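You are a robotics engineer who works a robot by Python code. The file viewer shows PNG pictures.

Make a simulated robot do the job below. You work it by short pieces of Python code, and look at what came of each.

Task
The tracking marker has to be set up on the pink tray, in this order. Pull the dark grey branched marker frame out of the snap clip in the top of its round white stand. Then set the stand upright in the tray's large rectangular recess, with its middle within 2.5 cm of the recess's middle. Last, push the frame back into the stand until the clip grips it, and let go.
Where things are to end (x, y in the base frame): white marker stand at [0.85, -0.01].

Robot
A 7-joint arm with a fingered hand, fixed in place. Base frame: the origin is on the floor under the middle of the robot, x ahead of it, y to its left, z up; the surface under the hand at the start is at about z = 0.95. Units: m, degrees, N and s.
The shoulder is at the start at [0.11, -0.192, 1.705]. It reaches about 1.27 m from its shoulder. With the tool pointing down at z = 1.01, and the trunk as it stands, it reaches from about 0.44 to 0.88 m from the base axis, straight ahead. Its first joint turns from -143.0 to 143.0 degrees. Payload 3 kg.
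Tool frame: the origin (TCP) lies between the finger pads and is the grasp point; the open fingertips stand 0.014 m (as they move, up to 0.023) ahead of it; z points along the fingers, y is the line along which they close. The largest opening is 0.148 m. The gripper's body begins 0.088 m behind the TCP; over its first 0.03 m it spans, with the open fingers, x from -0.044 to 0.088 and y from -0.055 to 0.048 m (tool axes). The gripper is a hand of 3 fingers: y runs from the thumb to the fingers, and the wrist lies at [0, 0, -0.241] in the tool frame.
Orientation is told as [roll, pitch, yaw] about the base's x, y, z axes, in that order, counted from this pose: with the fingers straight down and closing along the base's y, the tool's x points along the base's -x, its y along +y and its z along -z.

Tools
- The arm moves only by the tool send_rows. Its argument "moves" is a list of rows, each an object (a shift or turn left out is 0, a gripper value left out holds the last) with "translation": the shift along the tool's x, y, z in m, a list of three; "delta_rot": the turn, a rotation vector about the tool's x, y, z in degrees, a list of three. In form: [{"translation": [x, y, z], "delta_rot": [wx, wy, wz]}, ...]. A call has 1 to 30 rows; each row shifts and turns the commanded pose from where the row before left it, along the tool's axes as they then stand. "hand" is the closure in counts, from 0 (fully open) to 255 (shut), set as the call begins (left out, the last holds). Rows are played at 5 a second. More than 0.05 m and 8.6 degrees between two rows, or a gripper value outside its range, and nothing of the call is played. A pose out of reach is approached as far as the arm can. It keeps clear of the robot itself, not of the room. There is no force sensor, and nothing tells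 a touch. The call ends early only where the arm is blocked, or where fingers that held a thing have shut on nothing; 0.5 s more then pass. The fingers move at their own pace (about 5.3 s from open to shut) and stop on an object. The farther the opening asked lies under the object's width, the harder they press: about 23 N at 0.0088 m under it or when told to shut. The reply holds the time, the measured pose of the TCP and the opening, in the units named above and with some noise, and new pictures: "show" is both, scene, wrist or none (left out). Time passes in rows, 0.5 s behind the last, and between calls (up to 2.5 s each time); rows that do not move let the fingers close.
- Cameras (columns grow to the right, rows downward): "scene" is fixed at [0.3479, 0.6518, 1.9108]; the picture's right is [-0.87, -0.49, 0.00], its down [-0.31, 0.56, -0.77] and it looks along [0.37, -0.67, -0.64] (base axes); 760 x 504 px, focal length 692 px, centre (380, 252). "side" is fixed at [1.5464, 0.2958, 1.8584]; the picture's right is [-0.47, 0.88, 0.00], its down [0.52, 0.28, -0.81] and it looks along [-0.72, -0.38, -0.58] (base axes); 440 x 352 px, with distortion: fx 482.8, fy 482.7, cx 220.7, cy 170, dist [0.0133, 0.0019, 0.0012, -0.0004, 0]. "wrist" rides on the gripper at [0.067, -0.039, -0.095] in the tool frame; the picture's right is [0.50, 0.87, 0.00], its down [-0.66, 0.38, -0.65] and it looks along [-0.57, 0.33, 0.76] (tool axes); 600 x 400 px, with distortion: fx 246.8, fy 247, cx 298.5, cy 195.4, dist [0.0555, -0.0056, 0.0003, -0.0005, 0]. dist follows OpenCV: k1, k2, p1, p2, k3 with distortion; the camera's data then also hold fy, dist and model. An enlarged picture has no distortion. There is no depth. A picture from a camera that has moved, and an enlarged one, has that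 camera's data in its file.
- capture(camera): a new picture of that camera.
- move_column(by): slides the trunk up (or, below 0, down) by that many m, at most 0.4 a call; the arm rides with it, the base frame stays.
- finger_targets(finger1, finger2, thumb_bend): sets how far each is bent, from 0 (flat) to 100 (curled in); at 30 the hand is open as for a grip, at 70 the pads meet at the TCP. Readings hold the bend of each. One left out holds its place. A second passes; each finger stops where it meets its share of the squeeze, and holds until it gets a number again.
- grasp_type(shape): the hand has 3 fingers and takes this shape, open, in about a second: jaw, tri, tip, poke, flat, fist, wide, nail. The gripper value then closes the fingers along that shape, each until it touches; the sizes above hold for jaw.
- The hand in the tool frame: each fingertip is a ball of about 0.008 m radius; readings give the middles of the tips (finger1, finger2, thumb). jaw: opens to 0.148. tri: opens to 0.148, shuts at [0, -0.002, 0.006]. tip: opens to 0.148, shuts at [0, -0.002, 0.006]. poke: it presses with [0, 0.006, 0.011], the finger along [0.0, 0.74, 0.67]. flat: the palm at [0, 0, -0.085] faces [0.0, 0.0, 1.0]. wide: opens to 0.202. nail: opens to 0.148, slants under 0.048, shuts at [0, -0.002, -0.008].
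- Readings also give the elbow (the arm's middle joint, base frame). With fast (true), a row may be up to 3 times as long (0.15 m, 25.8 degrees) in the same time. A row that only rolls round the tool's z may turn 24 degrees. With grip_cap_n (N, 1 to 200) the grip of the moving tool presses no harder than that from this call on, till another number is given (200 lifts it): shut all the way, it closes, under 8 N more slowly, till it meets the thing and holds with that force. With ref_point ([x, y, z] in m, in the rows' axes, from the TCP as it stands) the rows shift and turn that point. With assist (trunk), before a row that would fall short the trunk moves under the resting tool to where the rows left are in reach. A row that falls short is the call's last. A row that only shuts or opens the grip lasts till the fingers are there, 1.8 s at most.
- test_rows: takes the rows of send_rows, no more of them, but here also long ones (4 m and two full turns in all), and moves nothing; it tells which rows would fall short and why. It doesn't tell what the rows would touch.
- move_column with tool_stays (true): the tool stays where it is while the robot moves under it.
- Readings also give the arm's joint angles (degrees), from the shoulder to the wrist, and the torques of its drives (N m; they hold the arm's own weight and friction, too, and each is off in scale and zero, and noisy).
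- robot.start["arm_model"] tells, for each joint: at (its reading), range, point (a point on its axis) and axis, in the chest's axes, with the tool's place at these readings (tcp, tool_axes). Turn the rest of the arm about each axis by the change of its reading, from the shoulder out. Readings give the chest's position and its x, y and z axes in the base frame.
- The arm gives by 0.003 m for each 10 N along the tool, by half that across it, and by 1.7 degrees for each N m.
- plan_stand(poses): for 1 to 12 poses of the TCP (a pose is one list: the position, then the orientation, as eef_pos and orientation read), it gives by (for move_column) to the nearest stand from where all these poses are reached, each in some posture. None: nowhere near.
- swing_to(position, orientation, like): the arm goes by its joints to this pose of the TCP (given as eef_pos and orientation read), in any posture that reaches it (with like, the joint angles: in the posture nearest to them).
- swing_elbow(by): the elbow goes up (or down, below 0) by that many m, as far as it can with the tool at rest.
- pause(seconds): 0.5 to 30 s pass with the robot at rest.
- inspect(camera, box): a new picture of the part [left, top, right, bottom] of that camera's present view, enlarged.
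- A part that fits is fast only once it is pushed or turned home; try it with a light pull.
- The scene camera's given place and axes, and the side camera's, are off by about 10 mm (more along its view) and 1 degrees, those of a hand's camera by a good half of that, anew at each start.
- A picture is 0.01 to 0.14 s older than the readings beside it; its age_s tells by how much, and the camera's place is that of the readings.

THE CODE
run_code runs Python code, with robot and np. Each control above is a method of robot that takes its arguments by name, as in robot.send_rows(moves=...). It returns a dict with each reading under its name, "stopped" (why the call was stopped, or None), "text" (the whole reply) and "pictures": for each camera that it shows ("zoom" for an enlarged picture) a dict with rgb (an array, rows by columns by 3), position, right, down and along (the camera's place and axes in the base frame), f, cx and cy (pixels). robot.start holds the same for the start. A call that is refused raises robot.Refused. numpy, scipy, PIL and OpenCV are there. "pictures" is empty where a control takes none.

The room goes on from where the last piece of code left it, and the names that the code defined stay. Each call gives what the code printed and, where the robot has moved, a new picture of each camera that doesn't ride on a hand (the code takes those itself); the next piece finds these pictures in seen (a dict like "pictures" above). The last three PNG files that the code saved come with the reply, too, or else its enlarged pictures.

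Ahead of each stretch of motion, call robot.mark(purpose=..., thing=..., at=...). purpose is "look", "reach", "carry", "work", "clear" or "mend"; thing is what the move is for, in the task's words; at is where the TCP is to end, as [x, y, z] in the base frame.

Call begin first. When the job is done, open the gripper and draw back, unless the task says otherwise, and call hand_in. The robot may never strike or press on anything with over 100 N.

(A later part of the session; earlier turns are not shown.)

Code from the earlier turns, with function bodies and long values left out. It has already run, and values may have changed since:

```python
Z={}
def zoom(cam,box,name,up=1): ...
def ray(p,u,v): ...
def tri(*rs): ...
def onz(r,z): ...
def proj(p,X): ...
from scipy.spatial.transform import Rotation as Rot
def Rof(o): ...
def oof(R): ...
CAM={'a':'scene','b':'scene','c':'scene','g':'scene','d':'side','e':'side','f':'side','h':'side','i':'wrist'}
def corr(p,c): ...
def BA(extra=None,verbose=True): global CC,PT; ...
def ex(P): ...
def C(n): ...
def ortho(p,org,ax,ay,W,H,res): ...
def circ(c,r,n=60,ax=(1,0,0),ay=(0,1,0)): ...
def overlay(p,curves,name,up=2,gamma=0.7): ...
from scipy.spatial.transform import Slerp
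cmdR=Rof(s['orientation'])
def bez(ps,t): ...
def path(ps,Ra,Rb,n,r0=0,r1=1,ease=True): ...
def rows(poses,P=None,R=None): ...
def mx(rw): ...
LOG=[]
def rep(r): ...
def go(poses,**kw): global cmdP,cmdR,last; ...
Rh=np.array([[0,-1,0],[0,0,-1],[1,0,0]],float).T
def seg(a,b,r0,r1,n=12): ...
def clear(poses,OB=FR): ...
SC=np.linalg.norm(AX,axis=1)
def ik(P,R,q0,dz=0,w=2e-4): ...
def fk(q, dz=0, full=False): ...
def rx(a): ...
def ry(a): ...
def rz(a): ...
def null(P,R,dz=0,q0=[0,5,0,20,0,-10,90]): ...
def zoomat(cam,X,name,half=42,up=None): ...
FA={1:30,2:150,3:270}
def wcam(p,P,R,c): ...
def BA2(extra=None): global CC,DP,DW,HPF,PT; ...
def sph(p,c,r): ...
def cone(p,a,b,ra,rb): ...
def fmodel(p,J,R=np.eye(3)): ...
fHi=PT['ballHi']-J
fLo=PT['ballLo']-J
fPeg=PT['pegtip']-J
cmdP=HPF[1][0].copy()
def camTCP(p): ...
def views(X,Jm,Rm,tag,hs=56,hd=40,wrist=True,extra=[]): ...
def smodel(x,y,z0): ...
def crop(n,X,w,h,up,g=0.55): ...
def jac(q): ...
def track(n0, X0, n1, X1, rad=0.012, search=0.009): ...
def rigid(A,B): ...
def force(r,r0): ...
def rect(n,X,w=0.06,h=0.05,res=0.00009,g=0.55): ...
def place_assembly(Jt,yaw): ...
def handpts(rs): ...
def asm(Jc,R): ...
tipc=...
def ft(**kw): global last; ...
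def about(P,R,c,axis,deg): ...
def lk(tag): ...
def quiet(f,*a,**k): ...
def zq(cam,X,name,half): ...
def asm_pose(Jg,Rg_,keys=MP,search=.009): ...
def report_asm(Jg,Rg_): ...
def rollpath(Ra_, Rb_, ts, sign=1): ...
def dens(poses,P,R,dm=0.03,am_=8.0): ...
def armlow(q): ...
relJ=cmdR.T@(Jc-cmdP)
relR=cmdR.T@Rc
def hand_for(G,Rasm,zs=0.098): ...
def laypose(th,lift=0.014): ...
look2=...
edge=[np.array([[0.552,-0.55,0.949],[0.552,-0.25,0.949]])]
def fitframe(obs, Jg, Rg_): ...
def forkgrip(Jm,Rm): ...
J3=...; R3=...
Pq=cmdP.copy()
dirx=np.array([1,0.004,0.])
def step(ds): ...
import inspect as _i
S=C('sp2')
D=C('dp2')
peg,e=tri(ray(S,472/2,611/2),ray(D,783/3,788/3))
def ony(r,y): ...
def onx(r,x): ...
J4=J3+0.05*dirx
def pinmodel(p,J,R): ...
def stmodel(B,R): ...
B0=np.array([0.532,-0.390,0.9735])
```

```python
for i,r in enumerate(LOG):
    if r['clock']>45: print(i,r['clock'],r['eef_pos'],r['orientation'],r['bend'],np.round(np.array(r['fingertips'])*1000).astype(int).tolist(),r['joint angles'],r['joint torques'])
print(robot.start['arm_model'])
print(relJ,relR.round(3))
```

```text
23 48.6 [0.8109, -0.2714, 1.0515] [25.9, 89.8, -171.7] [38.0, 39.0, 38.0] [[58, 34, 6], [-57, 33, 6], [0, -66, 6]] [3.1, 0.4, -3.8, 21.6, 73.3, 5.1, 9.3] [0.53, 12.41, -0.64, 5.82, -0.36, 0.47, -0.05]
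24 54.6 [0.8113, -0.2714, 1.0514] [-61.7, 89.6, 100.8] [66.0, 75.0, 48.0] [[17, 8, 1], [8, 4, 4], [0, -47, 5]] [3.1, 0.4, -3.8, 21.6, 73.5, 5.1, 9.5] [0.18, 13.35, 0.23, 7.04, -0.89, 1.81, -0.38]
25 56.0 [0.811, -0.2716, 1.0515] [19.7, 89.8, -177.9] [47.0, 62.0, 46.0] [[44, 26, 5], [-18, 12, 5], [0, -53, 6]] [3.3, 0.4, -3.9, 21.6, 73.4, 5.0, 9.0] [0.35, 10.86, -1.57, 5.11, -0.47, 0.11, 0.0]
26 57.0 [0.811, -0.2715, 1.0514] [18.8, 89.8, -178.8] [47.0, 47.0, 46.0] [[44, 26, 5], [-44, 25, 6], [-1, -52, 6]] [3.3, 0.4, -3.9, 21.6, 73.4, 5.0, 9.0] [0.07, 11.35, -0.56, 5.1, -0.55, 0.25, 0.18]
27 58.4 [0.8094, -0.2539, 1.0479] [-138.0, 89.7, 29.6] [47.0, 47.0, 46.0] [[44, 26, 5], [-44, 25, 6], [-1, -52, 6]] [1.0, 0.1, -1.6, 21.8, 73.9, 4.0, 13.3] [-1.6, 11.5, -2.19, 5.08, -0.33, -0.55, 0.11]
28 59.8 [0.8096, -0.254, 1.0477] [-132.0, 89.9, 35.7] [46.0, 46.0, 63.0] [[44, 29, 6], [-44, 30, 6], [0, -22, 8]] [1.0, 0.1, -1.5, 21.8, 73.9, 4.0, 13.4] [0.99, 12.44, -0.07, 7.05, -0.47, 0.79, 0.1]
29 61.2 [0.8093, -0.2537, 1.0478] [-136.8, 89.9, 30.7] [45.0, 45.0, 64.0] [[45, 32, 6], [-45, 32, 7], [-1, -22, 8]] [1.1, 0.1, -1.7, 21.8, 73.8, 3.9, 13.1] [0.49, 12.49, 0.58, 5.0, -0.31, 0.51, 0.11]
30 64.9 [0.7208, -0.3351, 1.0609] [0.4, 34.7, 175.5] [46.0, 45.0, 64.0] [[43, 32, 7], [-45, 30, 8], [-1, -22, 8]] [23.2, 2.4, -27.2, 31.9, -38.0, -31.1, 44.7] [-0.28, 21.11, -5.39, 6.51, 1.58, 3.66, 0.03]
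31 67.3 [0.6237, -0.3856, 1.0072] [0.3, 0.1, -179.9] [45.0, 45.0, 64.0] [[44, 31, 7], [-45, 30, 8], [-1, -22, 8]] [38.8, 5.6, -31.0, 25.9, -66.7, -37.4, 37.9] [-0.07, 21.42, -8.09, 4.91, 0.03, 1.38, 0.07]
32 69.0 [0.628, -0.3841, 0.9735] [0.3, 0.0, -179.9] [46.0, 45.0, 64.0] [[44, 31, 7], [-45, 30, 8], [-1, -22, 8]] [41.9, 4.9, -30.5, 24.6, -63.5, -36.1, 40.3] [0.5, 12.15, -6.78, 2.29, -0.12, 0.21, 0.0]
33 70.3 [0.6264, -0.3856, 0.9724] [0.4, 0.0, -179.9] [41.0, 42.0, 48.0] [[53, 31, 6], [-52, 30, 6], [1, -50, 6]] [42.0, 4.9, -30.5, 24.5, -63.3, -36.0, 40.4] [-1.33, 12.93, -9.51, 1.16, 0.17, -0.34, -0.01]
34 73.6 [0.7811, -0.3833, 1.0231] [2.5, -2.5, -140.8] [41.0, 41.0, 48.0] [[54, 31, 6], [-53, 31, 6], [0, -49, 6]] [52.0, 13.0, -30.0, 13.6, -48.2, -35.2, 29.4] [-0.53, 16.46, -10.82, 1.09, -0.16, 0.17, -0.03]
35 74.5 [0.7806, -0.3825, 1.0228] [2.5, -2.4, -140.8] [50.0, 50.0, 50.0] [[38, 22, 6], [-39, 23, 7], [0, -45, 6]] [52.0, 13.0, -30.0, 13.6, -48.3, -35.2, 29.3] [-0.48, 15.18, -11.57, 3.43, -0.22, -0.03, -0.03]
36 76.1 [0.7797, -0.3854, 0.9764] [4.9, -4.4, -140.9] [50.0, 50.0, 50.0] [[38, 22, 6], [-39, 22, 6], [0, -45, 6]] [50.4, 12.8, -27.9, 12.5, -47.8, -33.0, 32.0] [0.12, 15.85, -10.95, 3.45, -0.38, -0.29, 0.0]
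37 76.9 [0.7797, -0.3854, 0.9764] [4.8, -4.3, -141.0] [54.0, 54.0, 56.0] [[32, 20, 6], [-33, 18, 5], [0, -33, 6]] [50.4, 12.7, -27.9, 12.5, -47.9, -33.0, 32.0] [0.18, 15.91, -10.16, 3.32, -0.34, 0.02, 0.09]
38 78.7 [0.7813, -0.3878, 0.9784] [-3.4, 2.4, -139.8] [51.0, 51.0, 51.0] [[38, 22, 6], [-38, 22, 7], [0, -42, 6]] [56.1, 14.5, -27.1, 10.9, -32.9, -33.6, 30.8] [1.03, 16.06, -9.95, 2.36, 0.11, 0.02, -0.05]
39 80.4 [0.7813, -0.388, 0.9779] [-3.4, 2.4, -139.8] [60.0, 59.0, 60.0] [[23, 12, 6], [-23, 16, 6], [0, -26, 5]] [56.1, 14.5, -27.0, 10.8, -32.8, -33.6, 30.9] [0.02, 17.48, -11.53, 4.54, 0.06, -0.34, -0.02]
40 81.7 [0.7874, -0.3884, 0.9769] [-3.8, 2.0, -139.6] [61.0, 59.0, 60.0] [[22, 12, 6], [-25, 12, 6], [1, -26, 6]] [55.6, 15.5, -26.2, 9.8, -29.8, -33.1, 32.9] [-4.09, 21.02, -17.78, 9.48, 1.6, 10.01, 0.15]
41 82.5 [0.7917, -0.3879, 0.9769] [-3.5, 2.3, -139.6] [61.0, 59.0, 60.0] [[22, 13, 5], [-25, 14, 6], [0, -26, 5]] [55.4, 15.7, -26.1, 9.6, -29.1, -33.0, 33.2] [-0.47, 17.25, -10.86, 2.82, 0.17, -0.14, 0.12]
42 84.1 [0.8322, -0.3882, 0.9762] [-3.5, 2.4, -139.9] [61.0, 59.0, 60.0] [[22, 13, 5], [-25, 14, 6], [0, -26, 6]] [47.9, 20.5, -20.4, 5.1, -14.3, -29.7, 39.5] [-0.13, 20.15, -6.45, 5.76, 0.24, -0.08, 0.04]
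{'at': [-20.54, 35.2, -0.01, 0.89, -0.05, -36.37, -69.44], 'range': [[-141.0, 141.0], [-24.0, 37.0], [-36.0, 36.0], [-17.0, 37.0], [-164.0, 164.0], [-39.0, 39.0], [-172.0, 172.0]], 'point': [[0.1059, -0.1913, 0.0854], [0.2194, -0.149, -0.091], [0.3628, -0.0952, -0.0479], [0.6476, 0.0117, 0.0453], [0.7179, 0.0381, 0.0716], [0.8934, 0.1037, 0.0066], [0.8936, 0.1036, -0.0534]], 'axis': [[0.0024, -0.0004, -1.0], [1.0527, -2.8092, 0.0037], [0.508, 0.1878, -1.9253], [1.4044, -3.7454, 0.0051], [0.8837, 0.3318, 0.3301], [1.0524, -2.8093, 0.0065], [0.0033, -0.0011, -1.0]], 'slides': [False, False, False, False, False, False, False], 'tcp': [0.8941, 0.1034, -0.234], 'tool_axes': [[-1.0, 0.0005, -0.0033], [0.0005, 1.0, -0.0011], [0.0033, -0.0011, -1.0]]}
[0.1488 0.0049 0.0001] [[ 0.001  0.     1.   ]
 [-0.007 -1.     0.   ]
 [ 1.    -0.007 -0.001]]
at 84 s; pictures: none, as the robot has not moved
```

```python
print(SC)
for a,b in ((31,33),(31,34),(40,41)):
    Jm=jac(LOG[a]['joint angles']);dt=np.array(LOG[a]['joint torques'])-np.array(LOG[b]['joint torques'])
    print(a,b,dt);print(Jm.round(3))
Jm=jac(LOG[31]['joint angles']);dt=np.array(LOG[31]['joint torques'])-np.array([0,12.7,-8.1,1.7,0,-0.05,0])
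w=1/np.array([.8,1,1,1,.15,.2,.07])
A=np.c_[Jm[2],Jm[3],Jm[4]];x=np.linalg.lstsq(A*w[:,None],dt*w,rcond=None)[0];print('Fz,Mx,My exerted',x,(A@x-dt).round(2))
```

```text
[1. 3. 2. 4. 1. 3. 1.]
31 33 [ 1.26  8.49  1.42  3.75 -0.14  1.72  0.08]
[[-0.192  0.417 -0.258 -0.06   0.274  0.179  0.   ]
 [-0.513 -0.335 -0.39  -0.255  0.215 -0.227  0.   ]
 [ 0.     0.509 -0.144  0.165 -0.002  0.06   0.   ]
 [-0.002 -0.627 -0.747 -0.097  0.571 -0.787 -0.   ]
 [ 0.    -0.779  0.6   -0.525 -0.725 -0.617 -0.01 ]
 [-1.     0.001 -0.287 -0.845  0.385  0.006 -1.   ]]
31 34 [0.46 4.96 2.73 3.82 0.19 1.21 0.1 ]
[[-0.192  0.417 -0.258 -0.06   0.274  0.179  0.   ]
 [-0.513 -0.335 -0.39  -0.255  0.215 -0.227  0.   ]
 [ 0.     0.509 -0.144  0.165 -0.002  0.06   0.   ]
 [-0.002 -0.627 -0.747 -0.097  0.571 -0.787 -0.   ]
 [ 0.    -0.779  0.6   -0.525 -0.725 -0.617 -0.01 ]
 [-1.     0.001 -0.287 -0.845  0.385  0.006 -1.   ]]
40 41 [-3.62  3.77 -6.92  6.66  1.43 10.15  0.03]
[[-0.196  0.321 -0.3    0.236  0.102  0.284  0.   ]
 [-0.678 -0.468 -0.583 -0.259  0.338 -0.089  0.   ]
 [ 0.     0.516 -0.296  0.31   0.022  0.044  0.   ]
 [-0.002 -0.825 -0.391 -0.18   0.946 -0.29  -0.012]
 [ 0.    -0.565  0.568 -0.819 -0.295 -0.955  0.068]
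 [-1.     0.002 -0.724 -0.545  0.131 -0.062 -0.998]]
Fz,Mx,My exerted [14.8637 -0.4454 -0.3845] [ 0.07 -0.58 -2.05 -0.51 -0.04  0.05 -0.07]
at 84 s; pictures: none, as the robot has not moved
```

```python
zq('scene',np.array([0.60,-0.39,0.974]),'sp3',44);zq('side',np.array([0.60,-0.39,0.974]),'dp3',32)
B0=np.array([0.5315,-0.3915,0.9733]);RS0=ry(90)
def stm(p,B,R): return stmodel(B,R)+cone(p,B+R@[0,0,.02],B+R@[0,0,.1525],.0222,.0222)
overlay(C('sp3'),stm(C('sp3'),B0,RS0),'sp3.png',2);overlay(C('dp3'),stm(C('dp3'),B0,RS0),'dp3.png',3)
Rlay=ry(90)@Rh@rz(-90);print(Rlay.round(3),oof(Rlay))
print(FA)
```

```text
[[ 1. -0.  0.]
 [-0. -1.  0.]
 [ 0. -0. -1.]] [  0.   0. 180.]
{1: 30, 2: 150, 3: 270}
at 84 s; pictures: sp3.png, dp3.png
```

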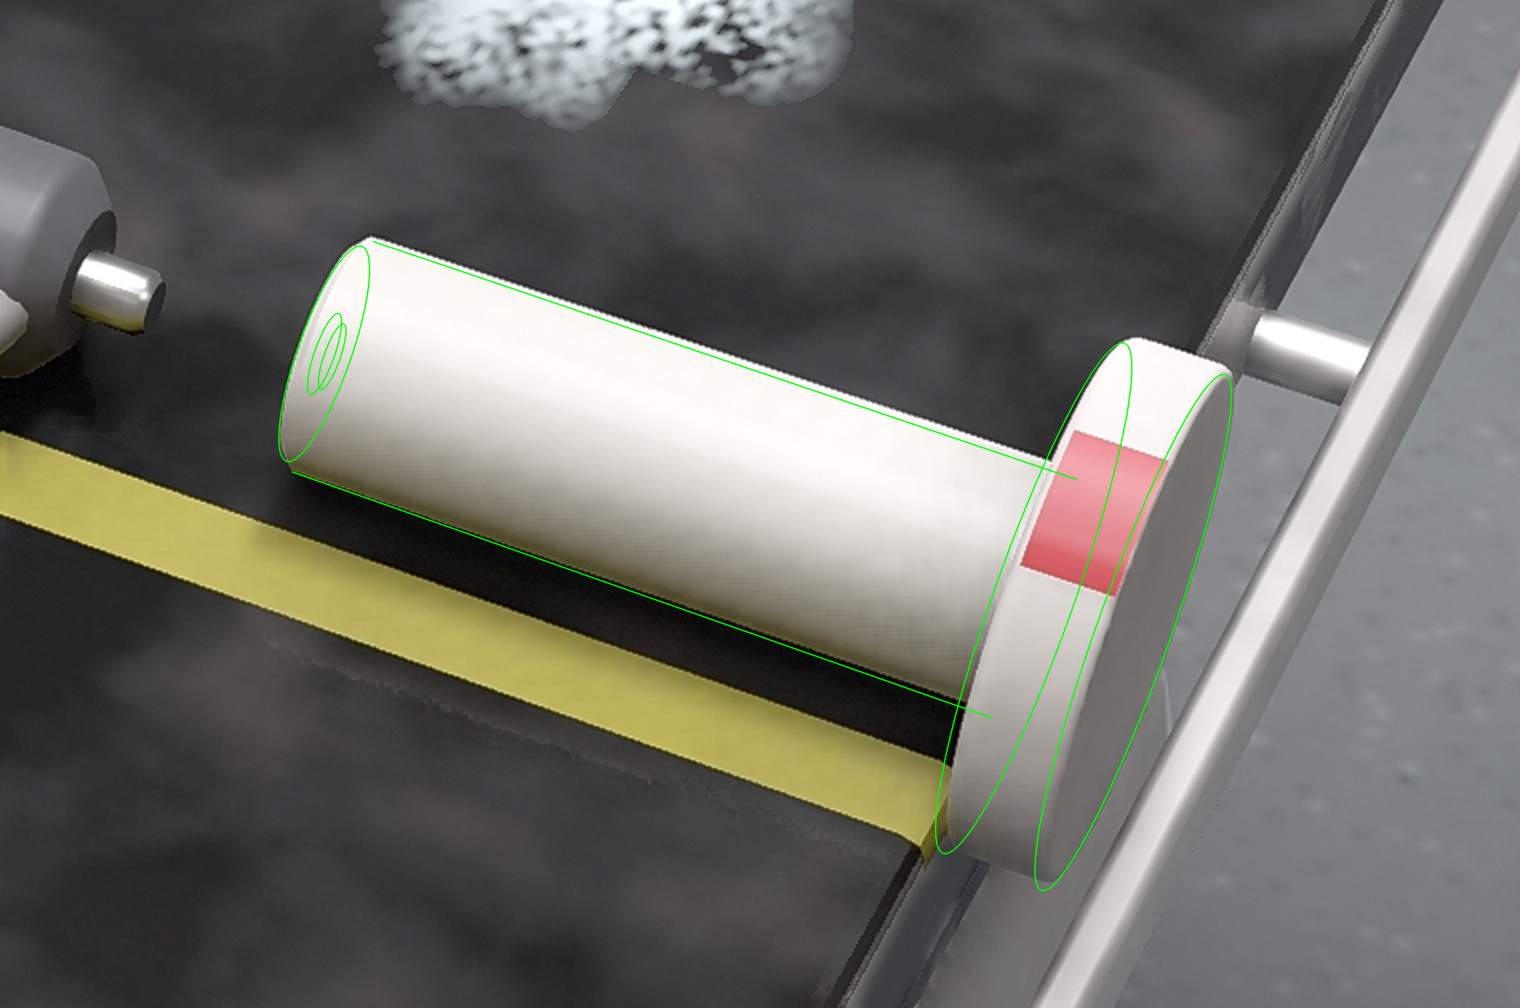

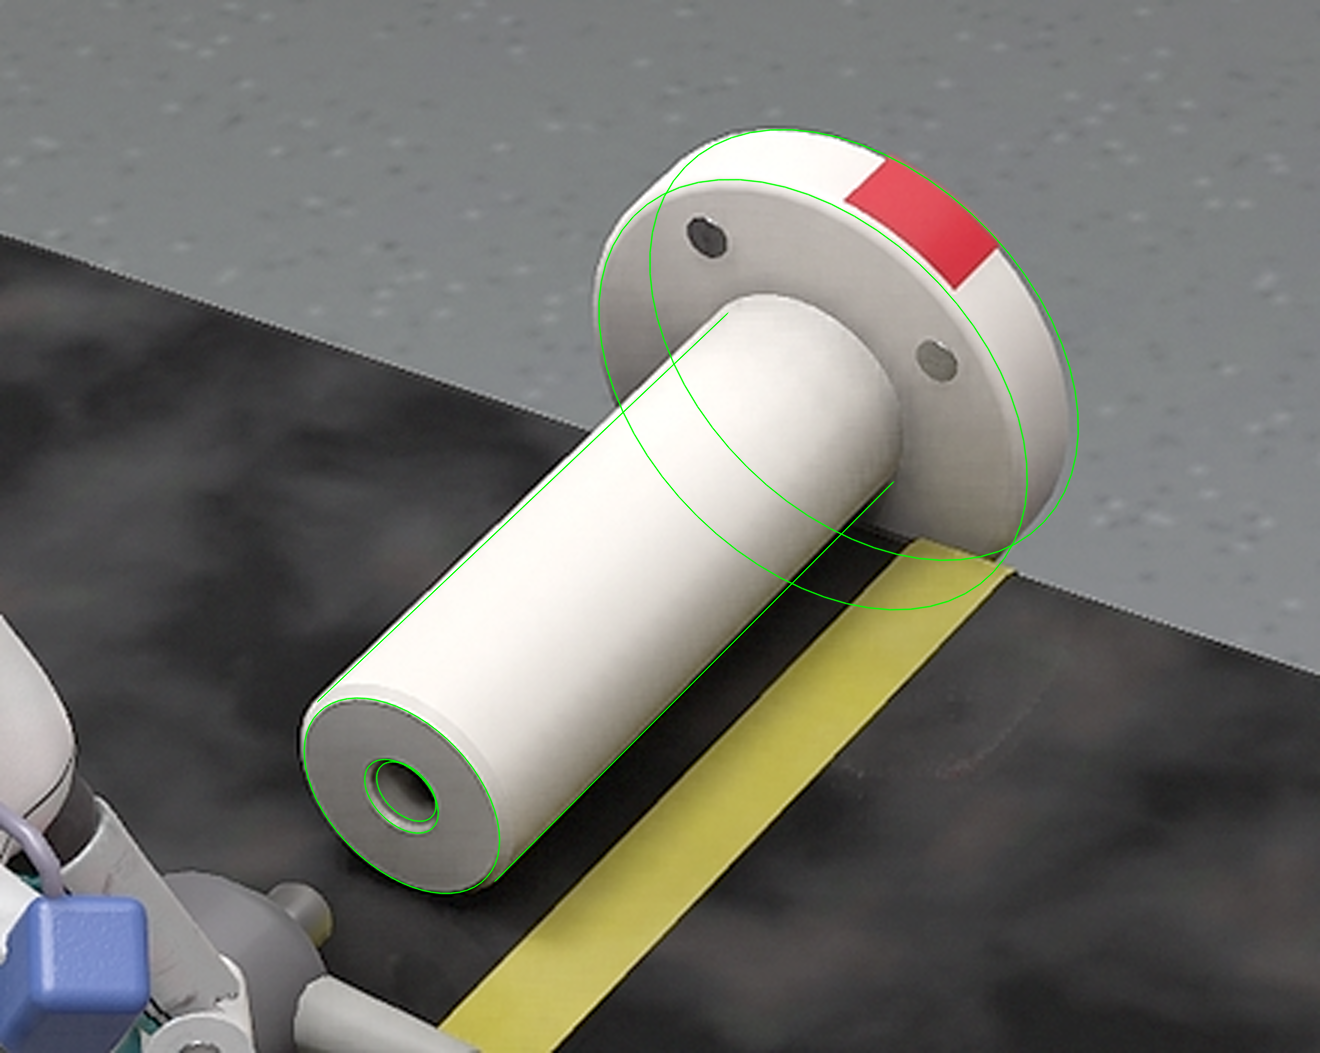

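```python
J4=J3+0.05*dirx+[0,.0007,-.0007]
relF=cmdR.T@(J4-cmdP);relFR=cmdR.T@R3
def hand_frame(J,R):
    Rh_=R@relFR.T;return J-Rh_@relF,Rh_
J5=np.array([J4[0],J4[1],0.9705]);R5=rz(0.4)@rx(-1.1)@ry(92.4)
P5,RH5=hand_frame(J5,R5);print('relF',relF,P5,oof(RH5))
def frm(Jc,R):
    T=lambda v:Jc+R@np.array(v)
    return np.array(seg(Jc,T(fHi),.0175,.011,20)+seg(Jc,T(fLo),.012,.008,15)+[np.r_[Jc,.019],np.r_[T(fHi),.015],np.r_[T(fLo),.015]]+seg(Jc,T([0,0,-.07]),.0165,.0165)+[np.r_[T([0,0,-.076]),.024]]+seg(T([0,0,-.09]),T([0,0,-.103]),.006,.006)+seg(T(fPeg),T([0,.02,-.0787]),.005,.007)+seg(T(fHi),T(fHi-[0,.036,0]),.009,.009)+seg(T(fLo),T(fLo-[0,.036,0]),.009,.009))
def std(B,R):
    o=seg(B+R@[0,0,.025],B+R@[0,0,.14],.0222,.0222,30)
    for z in (.005,.015):
        for r_ in (.03,.0428): o+=[np.r_[q,.005] for q in circ(B+R@[0,0,z],r_,50,R[:,0],R[:,1])]
    return np.array(o)
rb=lambda b:0.082-0.00185*(b-30)
B0=np.array([0.5312,-0.3923,0.9733])
for b in (54,52,50,47,44):
    HD=handpts([rb(b)]*3)
    print(b,'frame',clear([(P5+[0,0,h],RH5) for h in (0,.005,.01,.02,.03,.04,.05)],frm(J5,R5)))
HD=handpts([rb(47)]*3)
for zs in (.085,.09,.094,.098):
    fl=std(B0,RS0)[30:]
    print(zs,'flange',clear([(B0+[zs,dy,h],Rlay) for dy,h in ((-.002,-.002),(-.009,.01),(-.009,.02),(-.009,.04),(-.009,.05))],fl),'frame',clear([(B0+[zs,dy,h],Rlay) for dy,h in ((-.002,-.002),(-.009,.01),(-.009,.02))],frm(J5,R5)))
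```

```text
relF [-0.0069 -0.0045  0.0037] [ 0.8338 -0.3876  0.9739] [  -0.6912   -2.5479 -139.8077]
54 frame [0.002, 0.003, 0.004, 0.008, 0.014, 0.021, 0.03]
52 frame [0.001, 0.005, 0.006, 0.01, 0.016, 0.023, 0.031]
50 frame [0.001, 0.004, 0.007, 0.012, 0.017, 0.024, 0.032]
47 frame [-0.0, 0.002, 0.005, 0.01, 0.018, 0.026, 0.034]
44 frame [-0.003, -0.001, 0.001, 0.007, 0.015, 0.024, 0.034]
0.085 flange [-0.002, 0.0, 0.002, 0.011, 0.016] frame [0.047, 0.053, 0.057]
0.09 flange [0.003, 0.005, 0.007, 0.015, 0.02] frame [0.043, 0.05, 0.054]
0.094 flange [0.007, 0.009, 0.01, 0.018, 0.023] frame [0.04, 0.047, 0.051]
0.098 flange [0.011, 0.013, 0.014, 0.021, 0.026] frame [0.037, 0.044, 0.048]
at 84 s; pictures: none, as the robot has not moved
```

```python
ZS=0.091
PS=B0+[ZS,-0.002,-0.0013]
TR=np.array([0.8504,-0.0112,0.9835])
for psi in (0,12):
    Rup=rz(psi)@ry(-90)@Rlay
    seq=[(P5,RH5),(P5+[-.002,0,.045],RH5),(np.array([0.73,-0.395,1.04]),Rof([0,0,-160])),(PS+[0,-.007,.05],Rlay),(PS,Rlay),(PS+[0,0,.04],Rlay),
         (np.array([0.68,-0.37,1.06]),rz(psi*.2)@ry(-20)@Rlay),(np.array([0.75,-0.28,1.10]),rz(psi*.5)@ry(-55)@Rlay),(np.array([0.81,-0.15,1.115]),rz(psi*.8)@ry(-82)@Rlay),(TR+[0,0,ZS+.03],Rup),(TR+[0,0,ZS],Rup),(TR+[0,0,ZS]-0.06*Rup[:,2],Rup)]
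    t=robot.test_rows(moves=rows(seq));print(psi,t['text'][:600])
```

```text
0 every row is in reach
fingertips at the last pose, as now bent (base frame): [[0.793, -0.024, 1.096], [0.794, -0.025, 1.049], [0.794, 0.015, 1.074]]
12 every row is in reach
fingertips at the last pose, as now bent (base frame): [[0.797, -0.036, 1.096], [0.798, -0.036, 1.049], [0.79, 0.003, 1.074]]
at 84 s; pictures: scene, side
```

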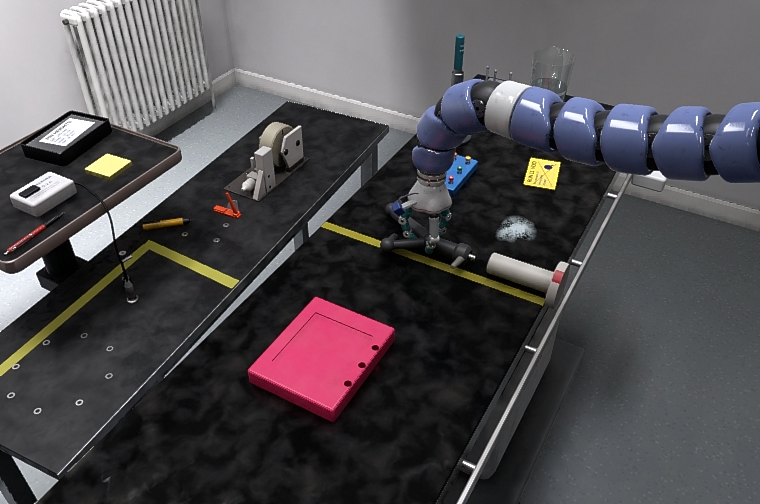

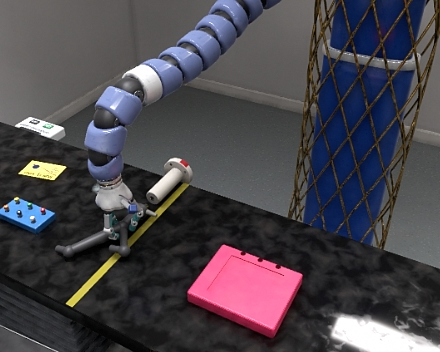

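```python
robot.mark(purpose='carry',thing='marker frame',at=[float(a) for a in P5])
r=go(path([cmdP,P5],cmdR,RH5,3))
robot.mark(purpose='clear',thing='marker frame',at=[float(a) for a in P5+[0,0,.04]])
r=go([(P5,RH5)],hand=132)
look2('p4',J5,R5,zs=.26,hs=60,hd=48,model=fmodel)
```

```text
stopped None
clock 85.2
eef_pos [0.8322, -0.3879, 0.9746]
orientation [-0.7, -2.6, -139.8]
finger_gap 0.0392
bend [61.0, 59.0, 60.0]
fingertips [[0.024, 0.0127, 0.0052], [-0.0249, 0.014, 0.0057], [0.0001, -0.0259, 0.0063]]
joint angles [46.0, 21.6, -20.6, 3.4, -17.7, -28.9, 43.9]
joint torques [1.06, 21.0, -6.29, 5.42, -0.06, 0.12, 0.05]
err mm [-1.5977 -0.3348  0.7476] deg [-0.0269  0.0455  0.0073]
stopped None
clock 86.3
eef_pos [0.8321, -0.3879, 0.9746]
orientation [-0.7, -2.6, -139.8]
finger_gap 0.0719
bend [50.0, 51.0, 51.0]
fingertips [[0.0395, 0.0225, 0.0058], [-0.0374, 0.0219, 0.0069], [0.0005, -0.0441, 0.0063]]
joint angles [46.0, 21.6, -20.6, 3.4, -17.8, -28.9, 43.9]
joint torques [1.3, 19.35, -4.98, 3.36, -0.13, -0.11, 0.14]
err mm [-1.6977 -0.3348  0.7476] deg [-0.0269  0.0455  0.0073]
at 86 s; pictures: scene, side, sp4.png, dp4.png, wp4.png
```

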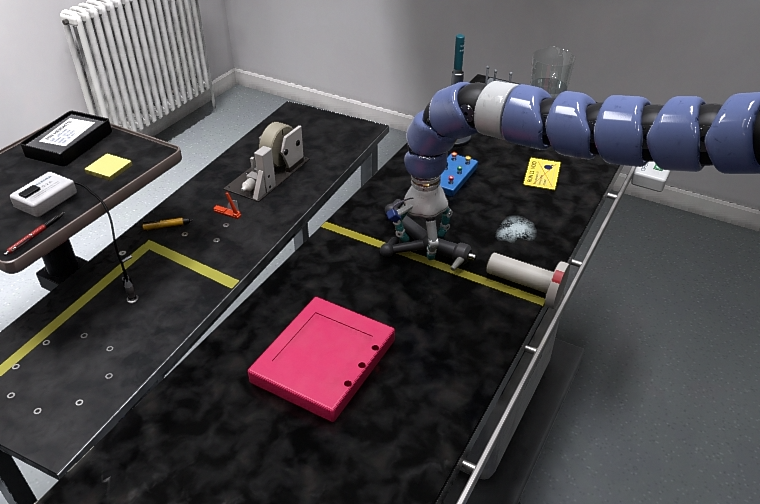

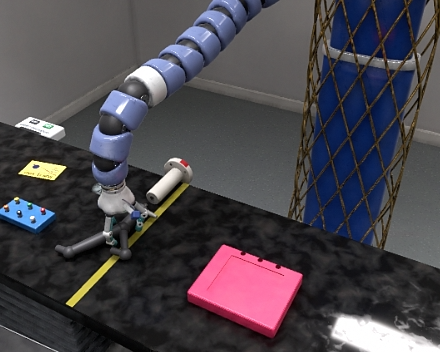

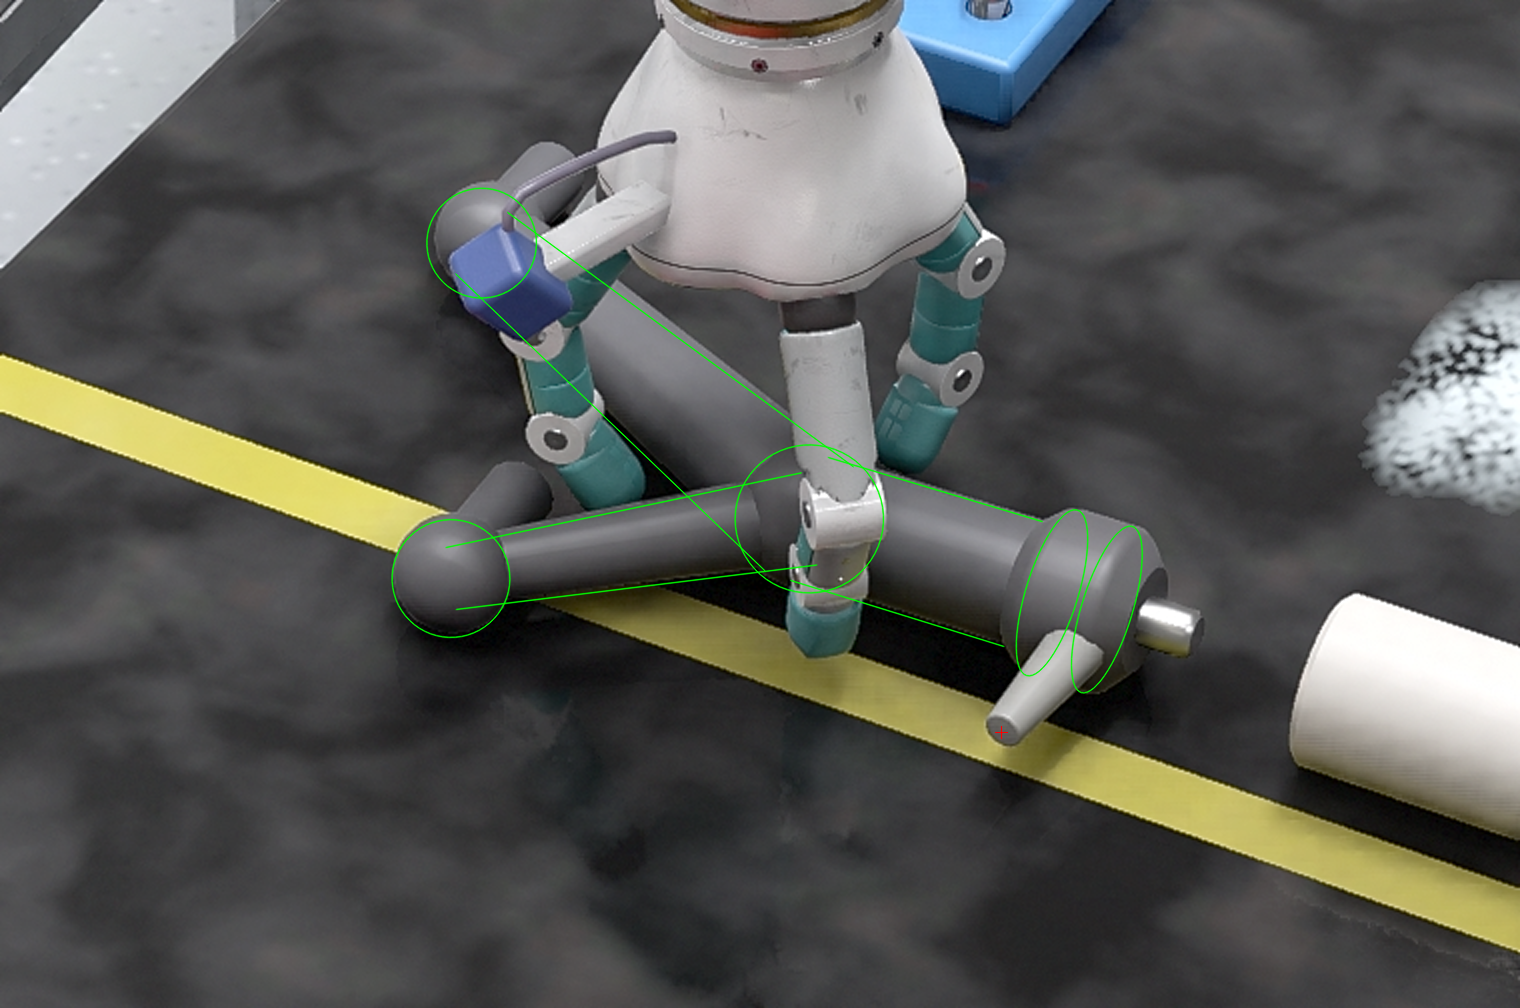

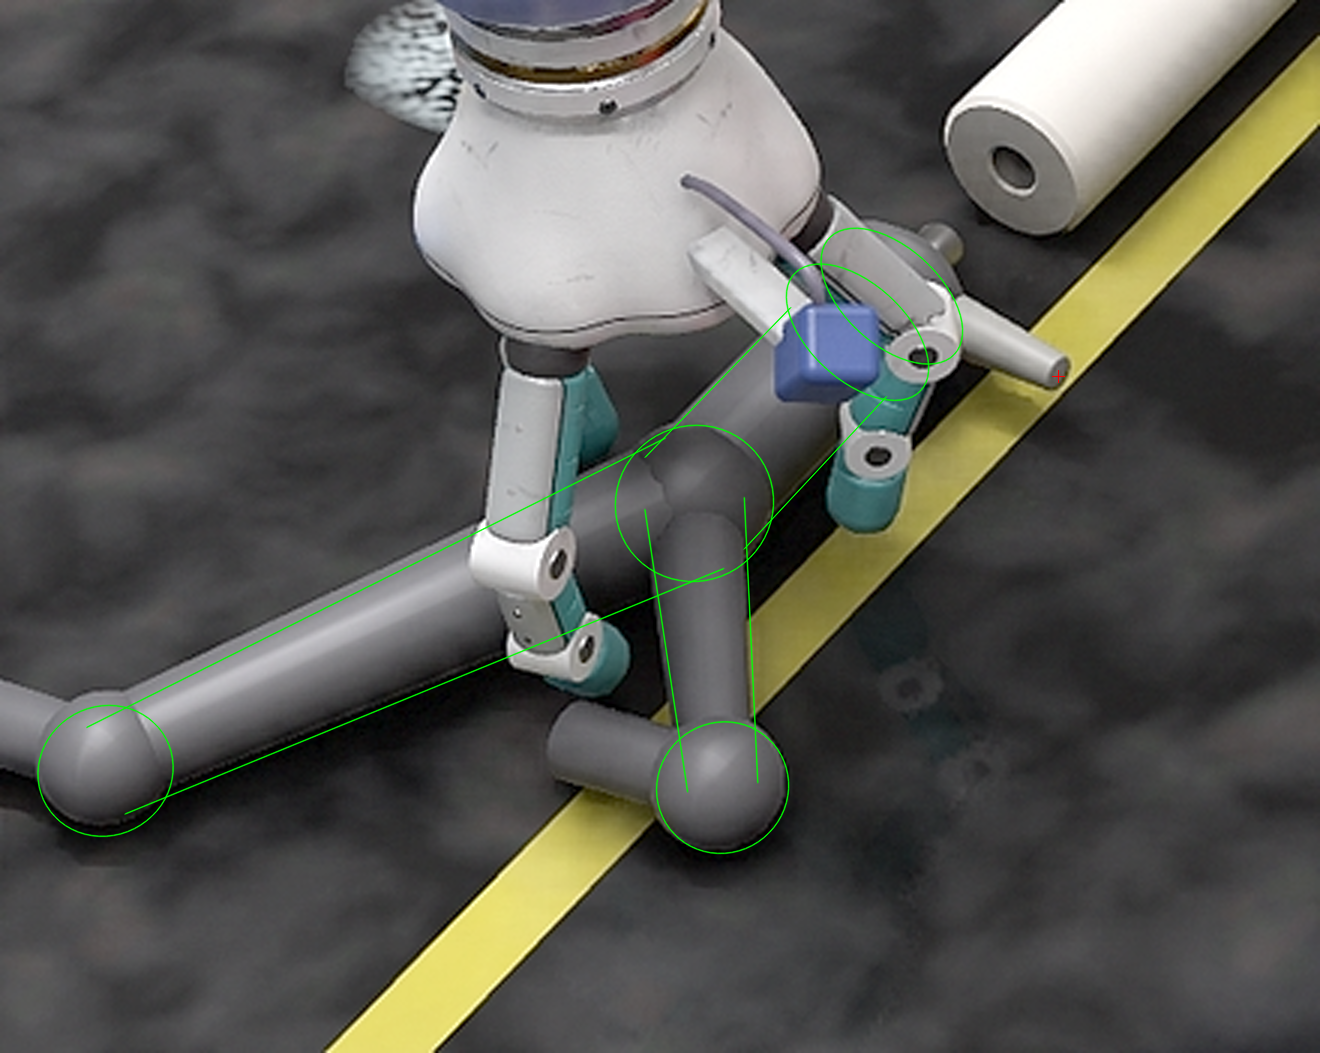

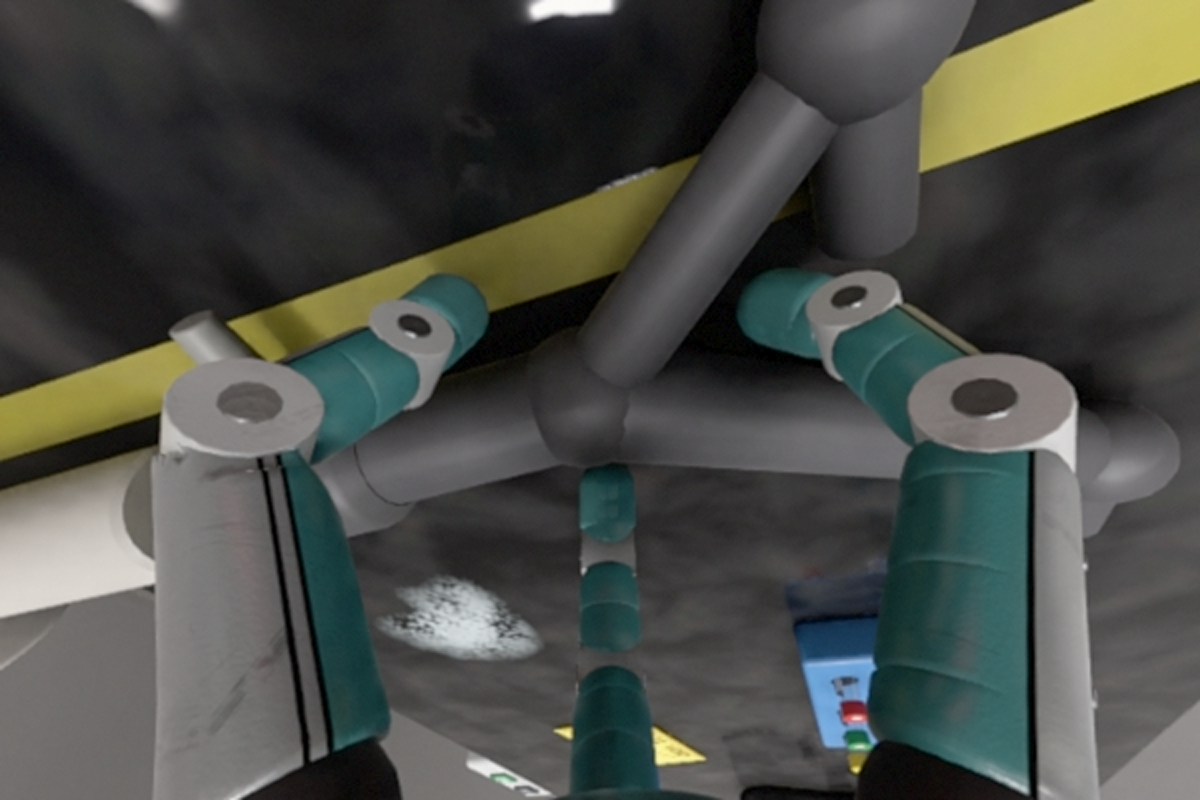

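```python
from scipy.interpolate import BSpline
def spl(pts,n,ease=.65):
    pts=np.array(pts,float);k=min(3,len(pts)-1);kn=np.r_[[0]*k,np.linspace(0,1,len(pts)-k+1),[1]*k]
    c=BSpline(kn,pts,k)(np.linspace(0,1,800));s=np.r_[0,np.cumsum(np.linalg.norm(np.diff(c,axis=0),axis=1))];s/=s[-1]
    t=np.arange(1,n+1)/n;t=(1-ease)*t+ease*t*t*(3-2*t)
    return np.c_[[np.interp(t,s,c[:,i]) for i in range(c.shape[1])]].T,t
def slp(Ra,Rb,t): return Slerp([0,1],Rot.from_matrix([Ra,Rb]))(float(np.clip(t,0,1))).as_matrix()
PA=PS+[0.002,-.0075,.022]
pp,tt=spl([P5,P5+[-.003,0,.03],P5+[-.005,0,.068],PA+[.02,0,.05],PA+[0,0,.025],PA],12)
po=[(p,slp(RH5,Rlay,(t-.12)/.76)) for p,t in zip(pp,tt)]
HD=handpts([rb(47)]*3)
print(mx(rows(po)),clear(po,frm(J5,R5)),clear(po,std(B0,RS0)))
t=robot.test_rows(moves=rows(po));print(t['text'][:200])
if 'every row' in t['text'] and mx(rows(po))[1]<8.6 and min(clear(po,frm(J5,R5))+clear(po,std(B0,RS0)))>0.003:
    robot.mark(purpose='reach',thing='white marker stand',at=[float(a) for a in PS])
    r=go(po,hand=110)
    zq('scene',PS+[0,0,.02],'sp5',50);zq('side',PS+[0,0,.02],'dp5',36)
    overlay(C('sp5'),stm(C('sp5'),B0,RS0)+tipc('sp5',last),'sp5.png',2);overlay(C('dp5'),stm(C('dp5'),B0,RS0)+tipc('dp5',last),'dp5.png',3)
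```

```text
(np.float64(0.030212541422441203), np.float64(5.8093277226093445)) [0.006, 0.018, 0.027, 0.031, 0.035, 0.038, 0.032, 0.037, 0.05, 0.058, 0.056, 0.052] [0.101, 0.103, 0.102, 0.09, 0.069, 0.051, 0.043, 0.04, 0.034, 0.024, 0.013, 0.007]
every row is in reach
fingertips at the last pose, as now bent (base frame): [[0.661, -0.424, 0.988], [0.584, -0.424, 0.988], [0.622, -0.358, 0.988]]
stopped None
clock 89.8
eef_pos [0.6234, -0.4012, 0.994]
orientation [0.1, -0.3, -179.8]
finger_gap 0.0835
bend [47.0, 47.0, 47.0]
fingertips [[0.043, 0.025, 0.0064], [-0.0438, 0.0246, 0.0063], [-0.0005, -0.0496, 0.0056]]
joint angles [42.3, 5.5, -30.7, 25.1, -64.8, -37.1, 37.6]
joint torques [-0.3, 13.37, -8.15, 1.38, 0.03, -0.06, -0.04]
err mm [-0.8  0.6 -0. ] deg [-0.1005  0.2998  0.2003]
at 90 s; pictures: scene, side, sp5.png, dp5.png
```

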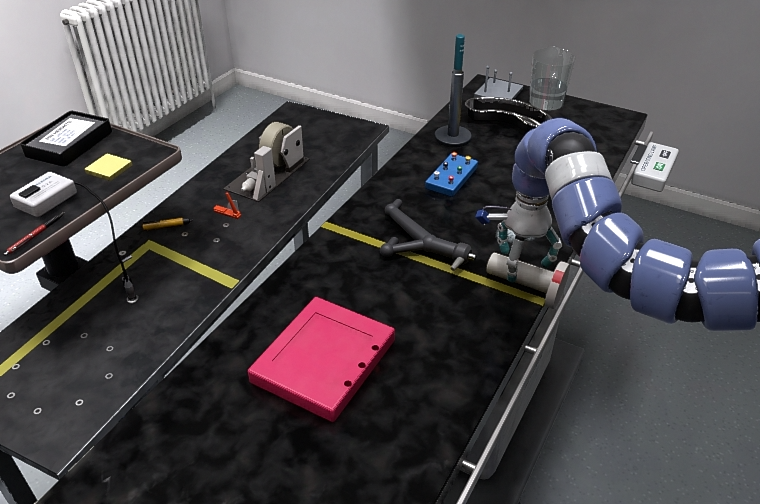

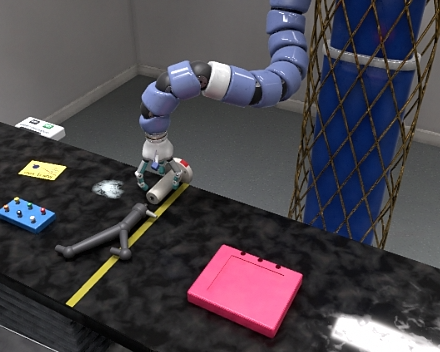

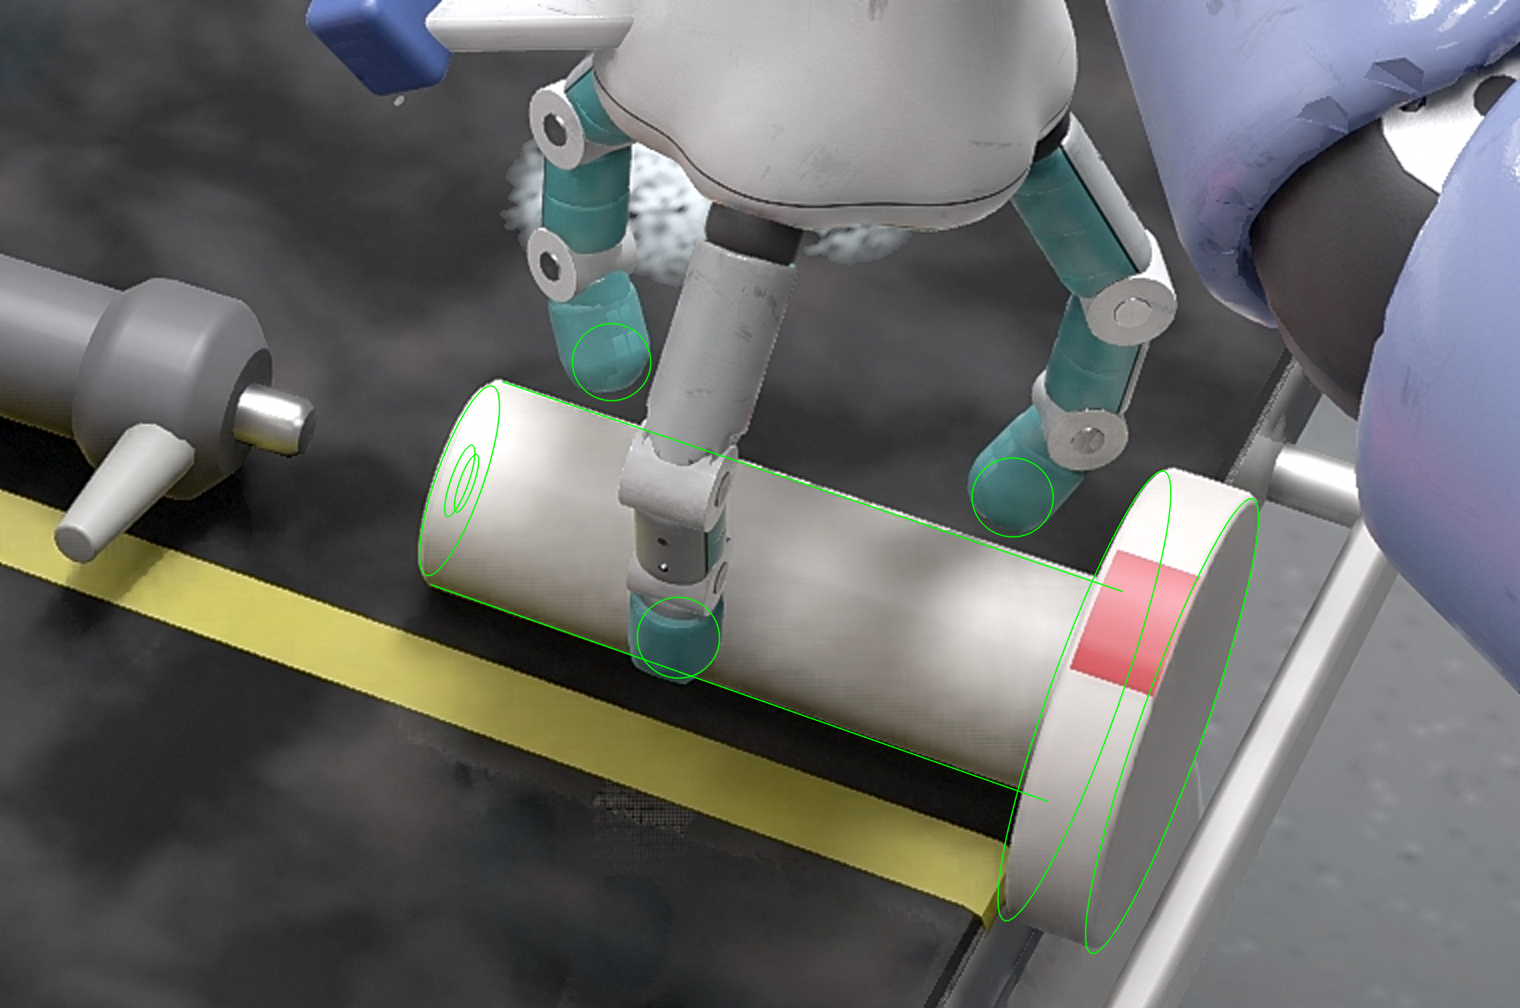

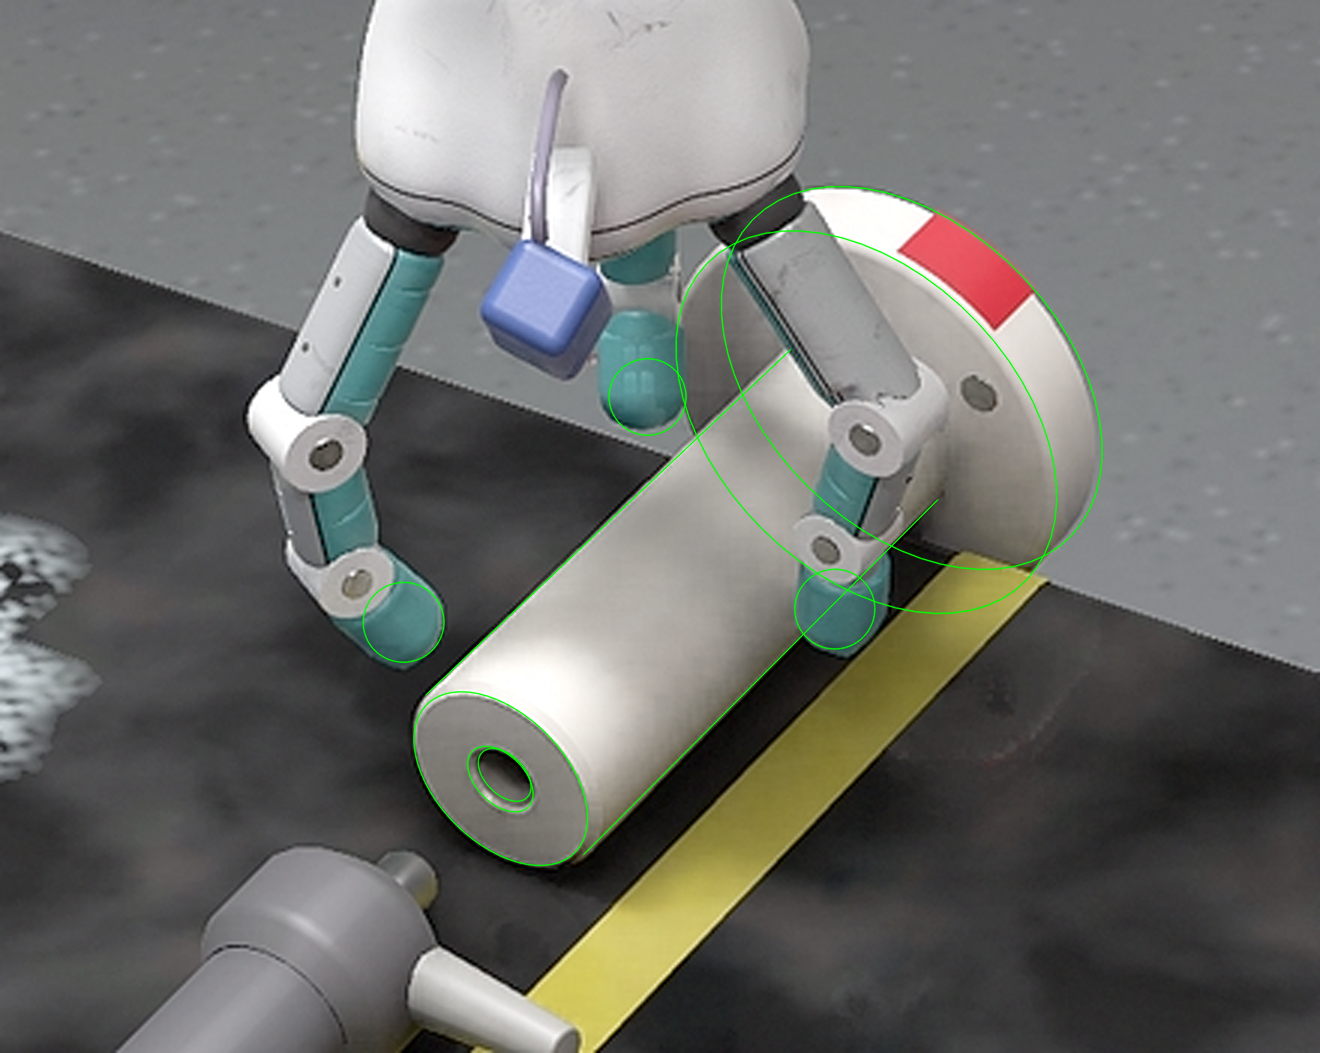

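```python
PS=B0+[ZS,-0.004,-0.0013]
pp,tt=spl([PA,PA+[0,0,-.014],PA+[-.001,0.001,-.0215],PS],4)
r=quiet(go,[(p,Rlay) for p in pp]);print(r['stopped'],r['eef_pos'],r['bend'],r['fingertips'],r['joint torques'])
rZ0=r
r=ft(thumb_bend=66)
def lookS(tag,B,R,hs=50,hd=36,tips=True):
    X=B+R@[0,0,.08]
    zq('scene',X,'s'+tag,hs);zq('side',X,'d'+tag,hd)
    for n,up in (('s'+tag,2),('d'+tag,3)): overlay(C(n),stm(C(n),B,R)+(tipc(n,last) if tips else []),n+'.png',up)
    p=robot.capture(camera='wrist')['pictures']['wrist'];Z['w'+tag]=p;CAM['w'+tag]='wrist';overlay(p,[],'w'+tag+'.png',2)
B1=B0+[0,-.0085,0]
lookS('p6',B1,RS0)
```

```text
None [0.6206, -0.3971, 0.971] [47.0, 47.0, 47.0] [[0.043, 0.025, 0.0064], [-0.0438, 0.0246, 0.0063], [-0.0005, -0.0496, 0.0056]] [-0.45, 13.12, -8.5, 1.29, 0.13, -0.98, -0.09]
{'thumb_bend': 66} -> None 92.3 [45.0, 45.0, 66.0] [56.4, 54.9, 19.0] [[0.0444, 0.0347, 0.0052], [-0.044, 0.0328, 0.0061], [0.0001, -0.019, 0.0079]] F [ 2.0528 -4.4894  4.1946]
at 92 s; pictures: scene, side, sp6.png, dp6.png, wp6.png
```

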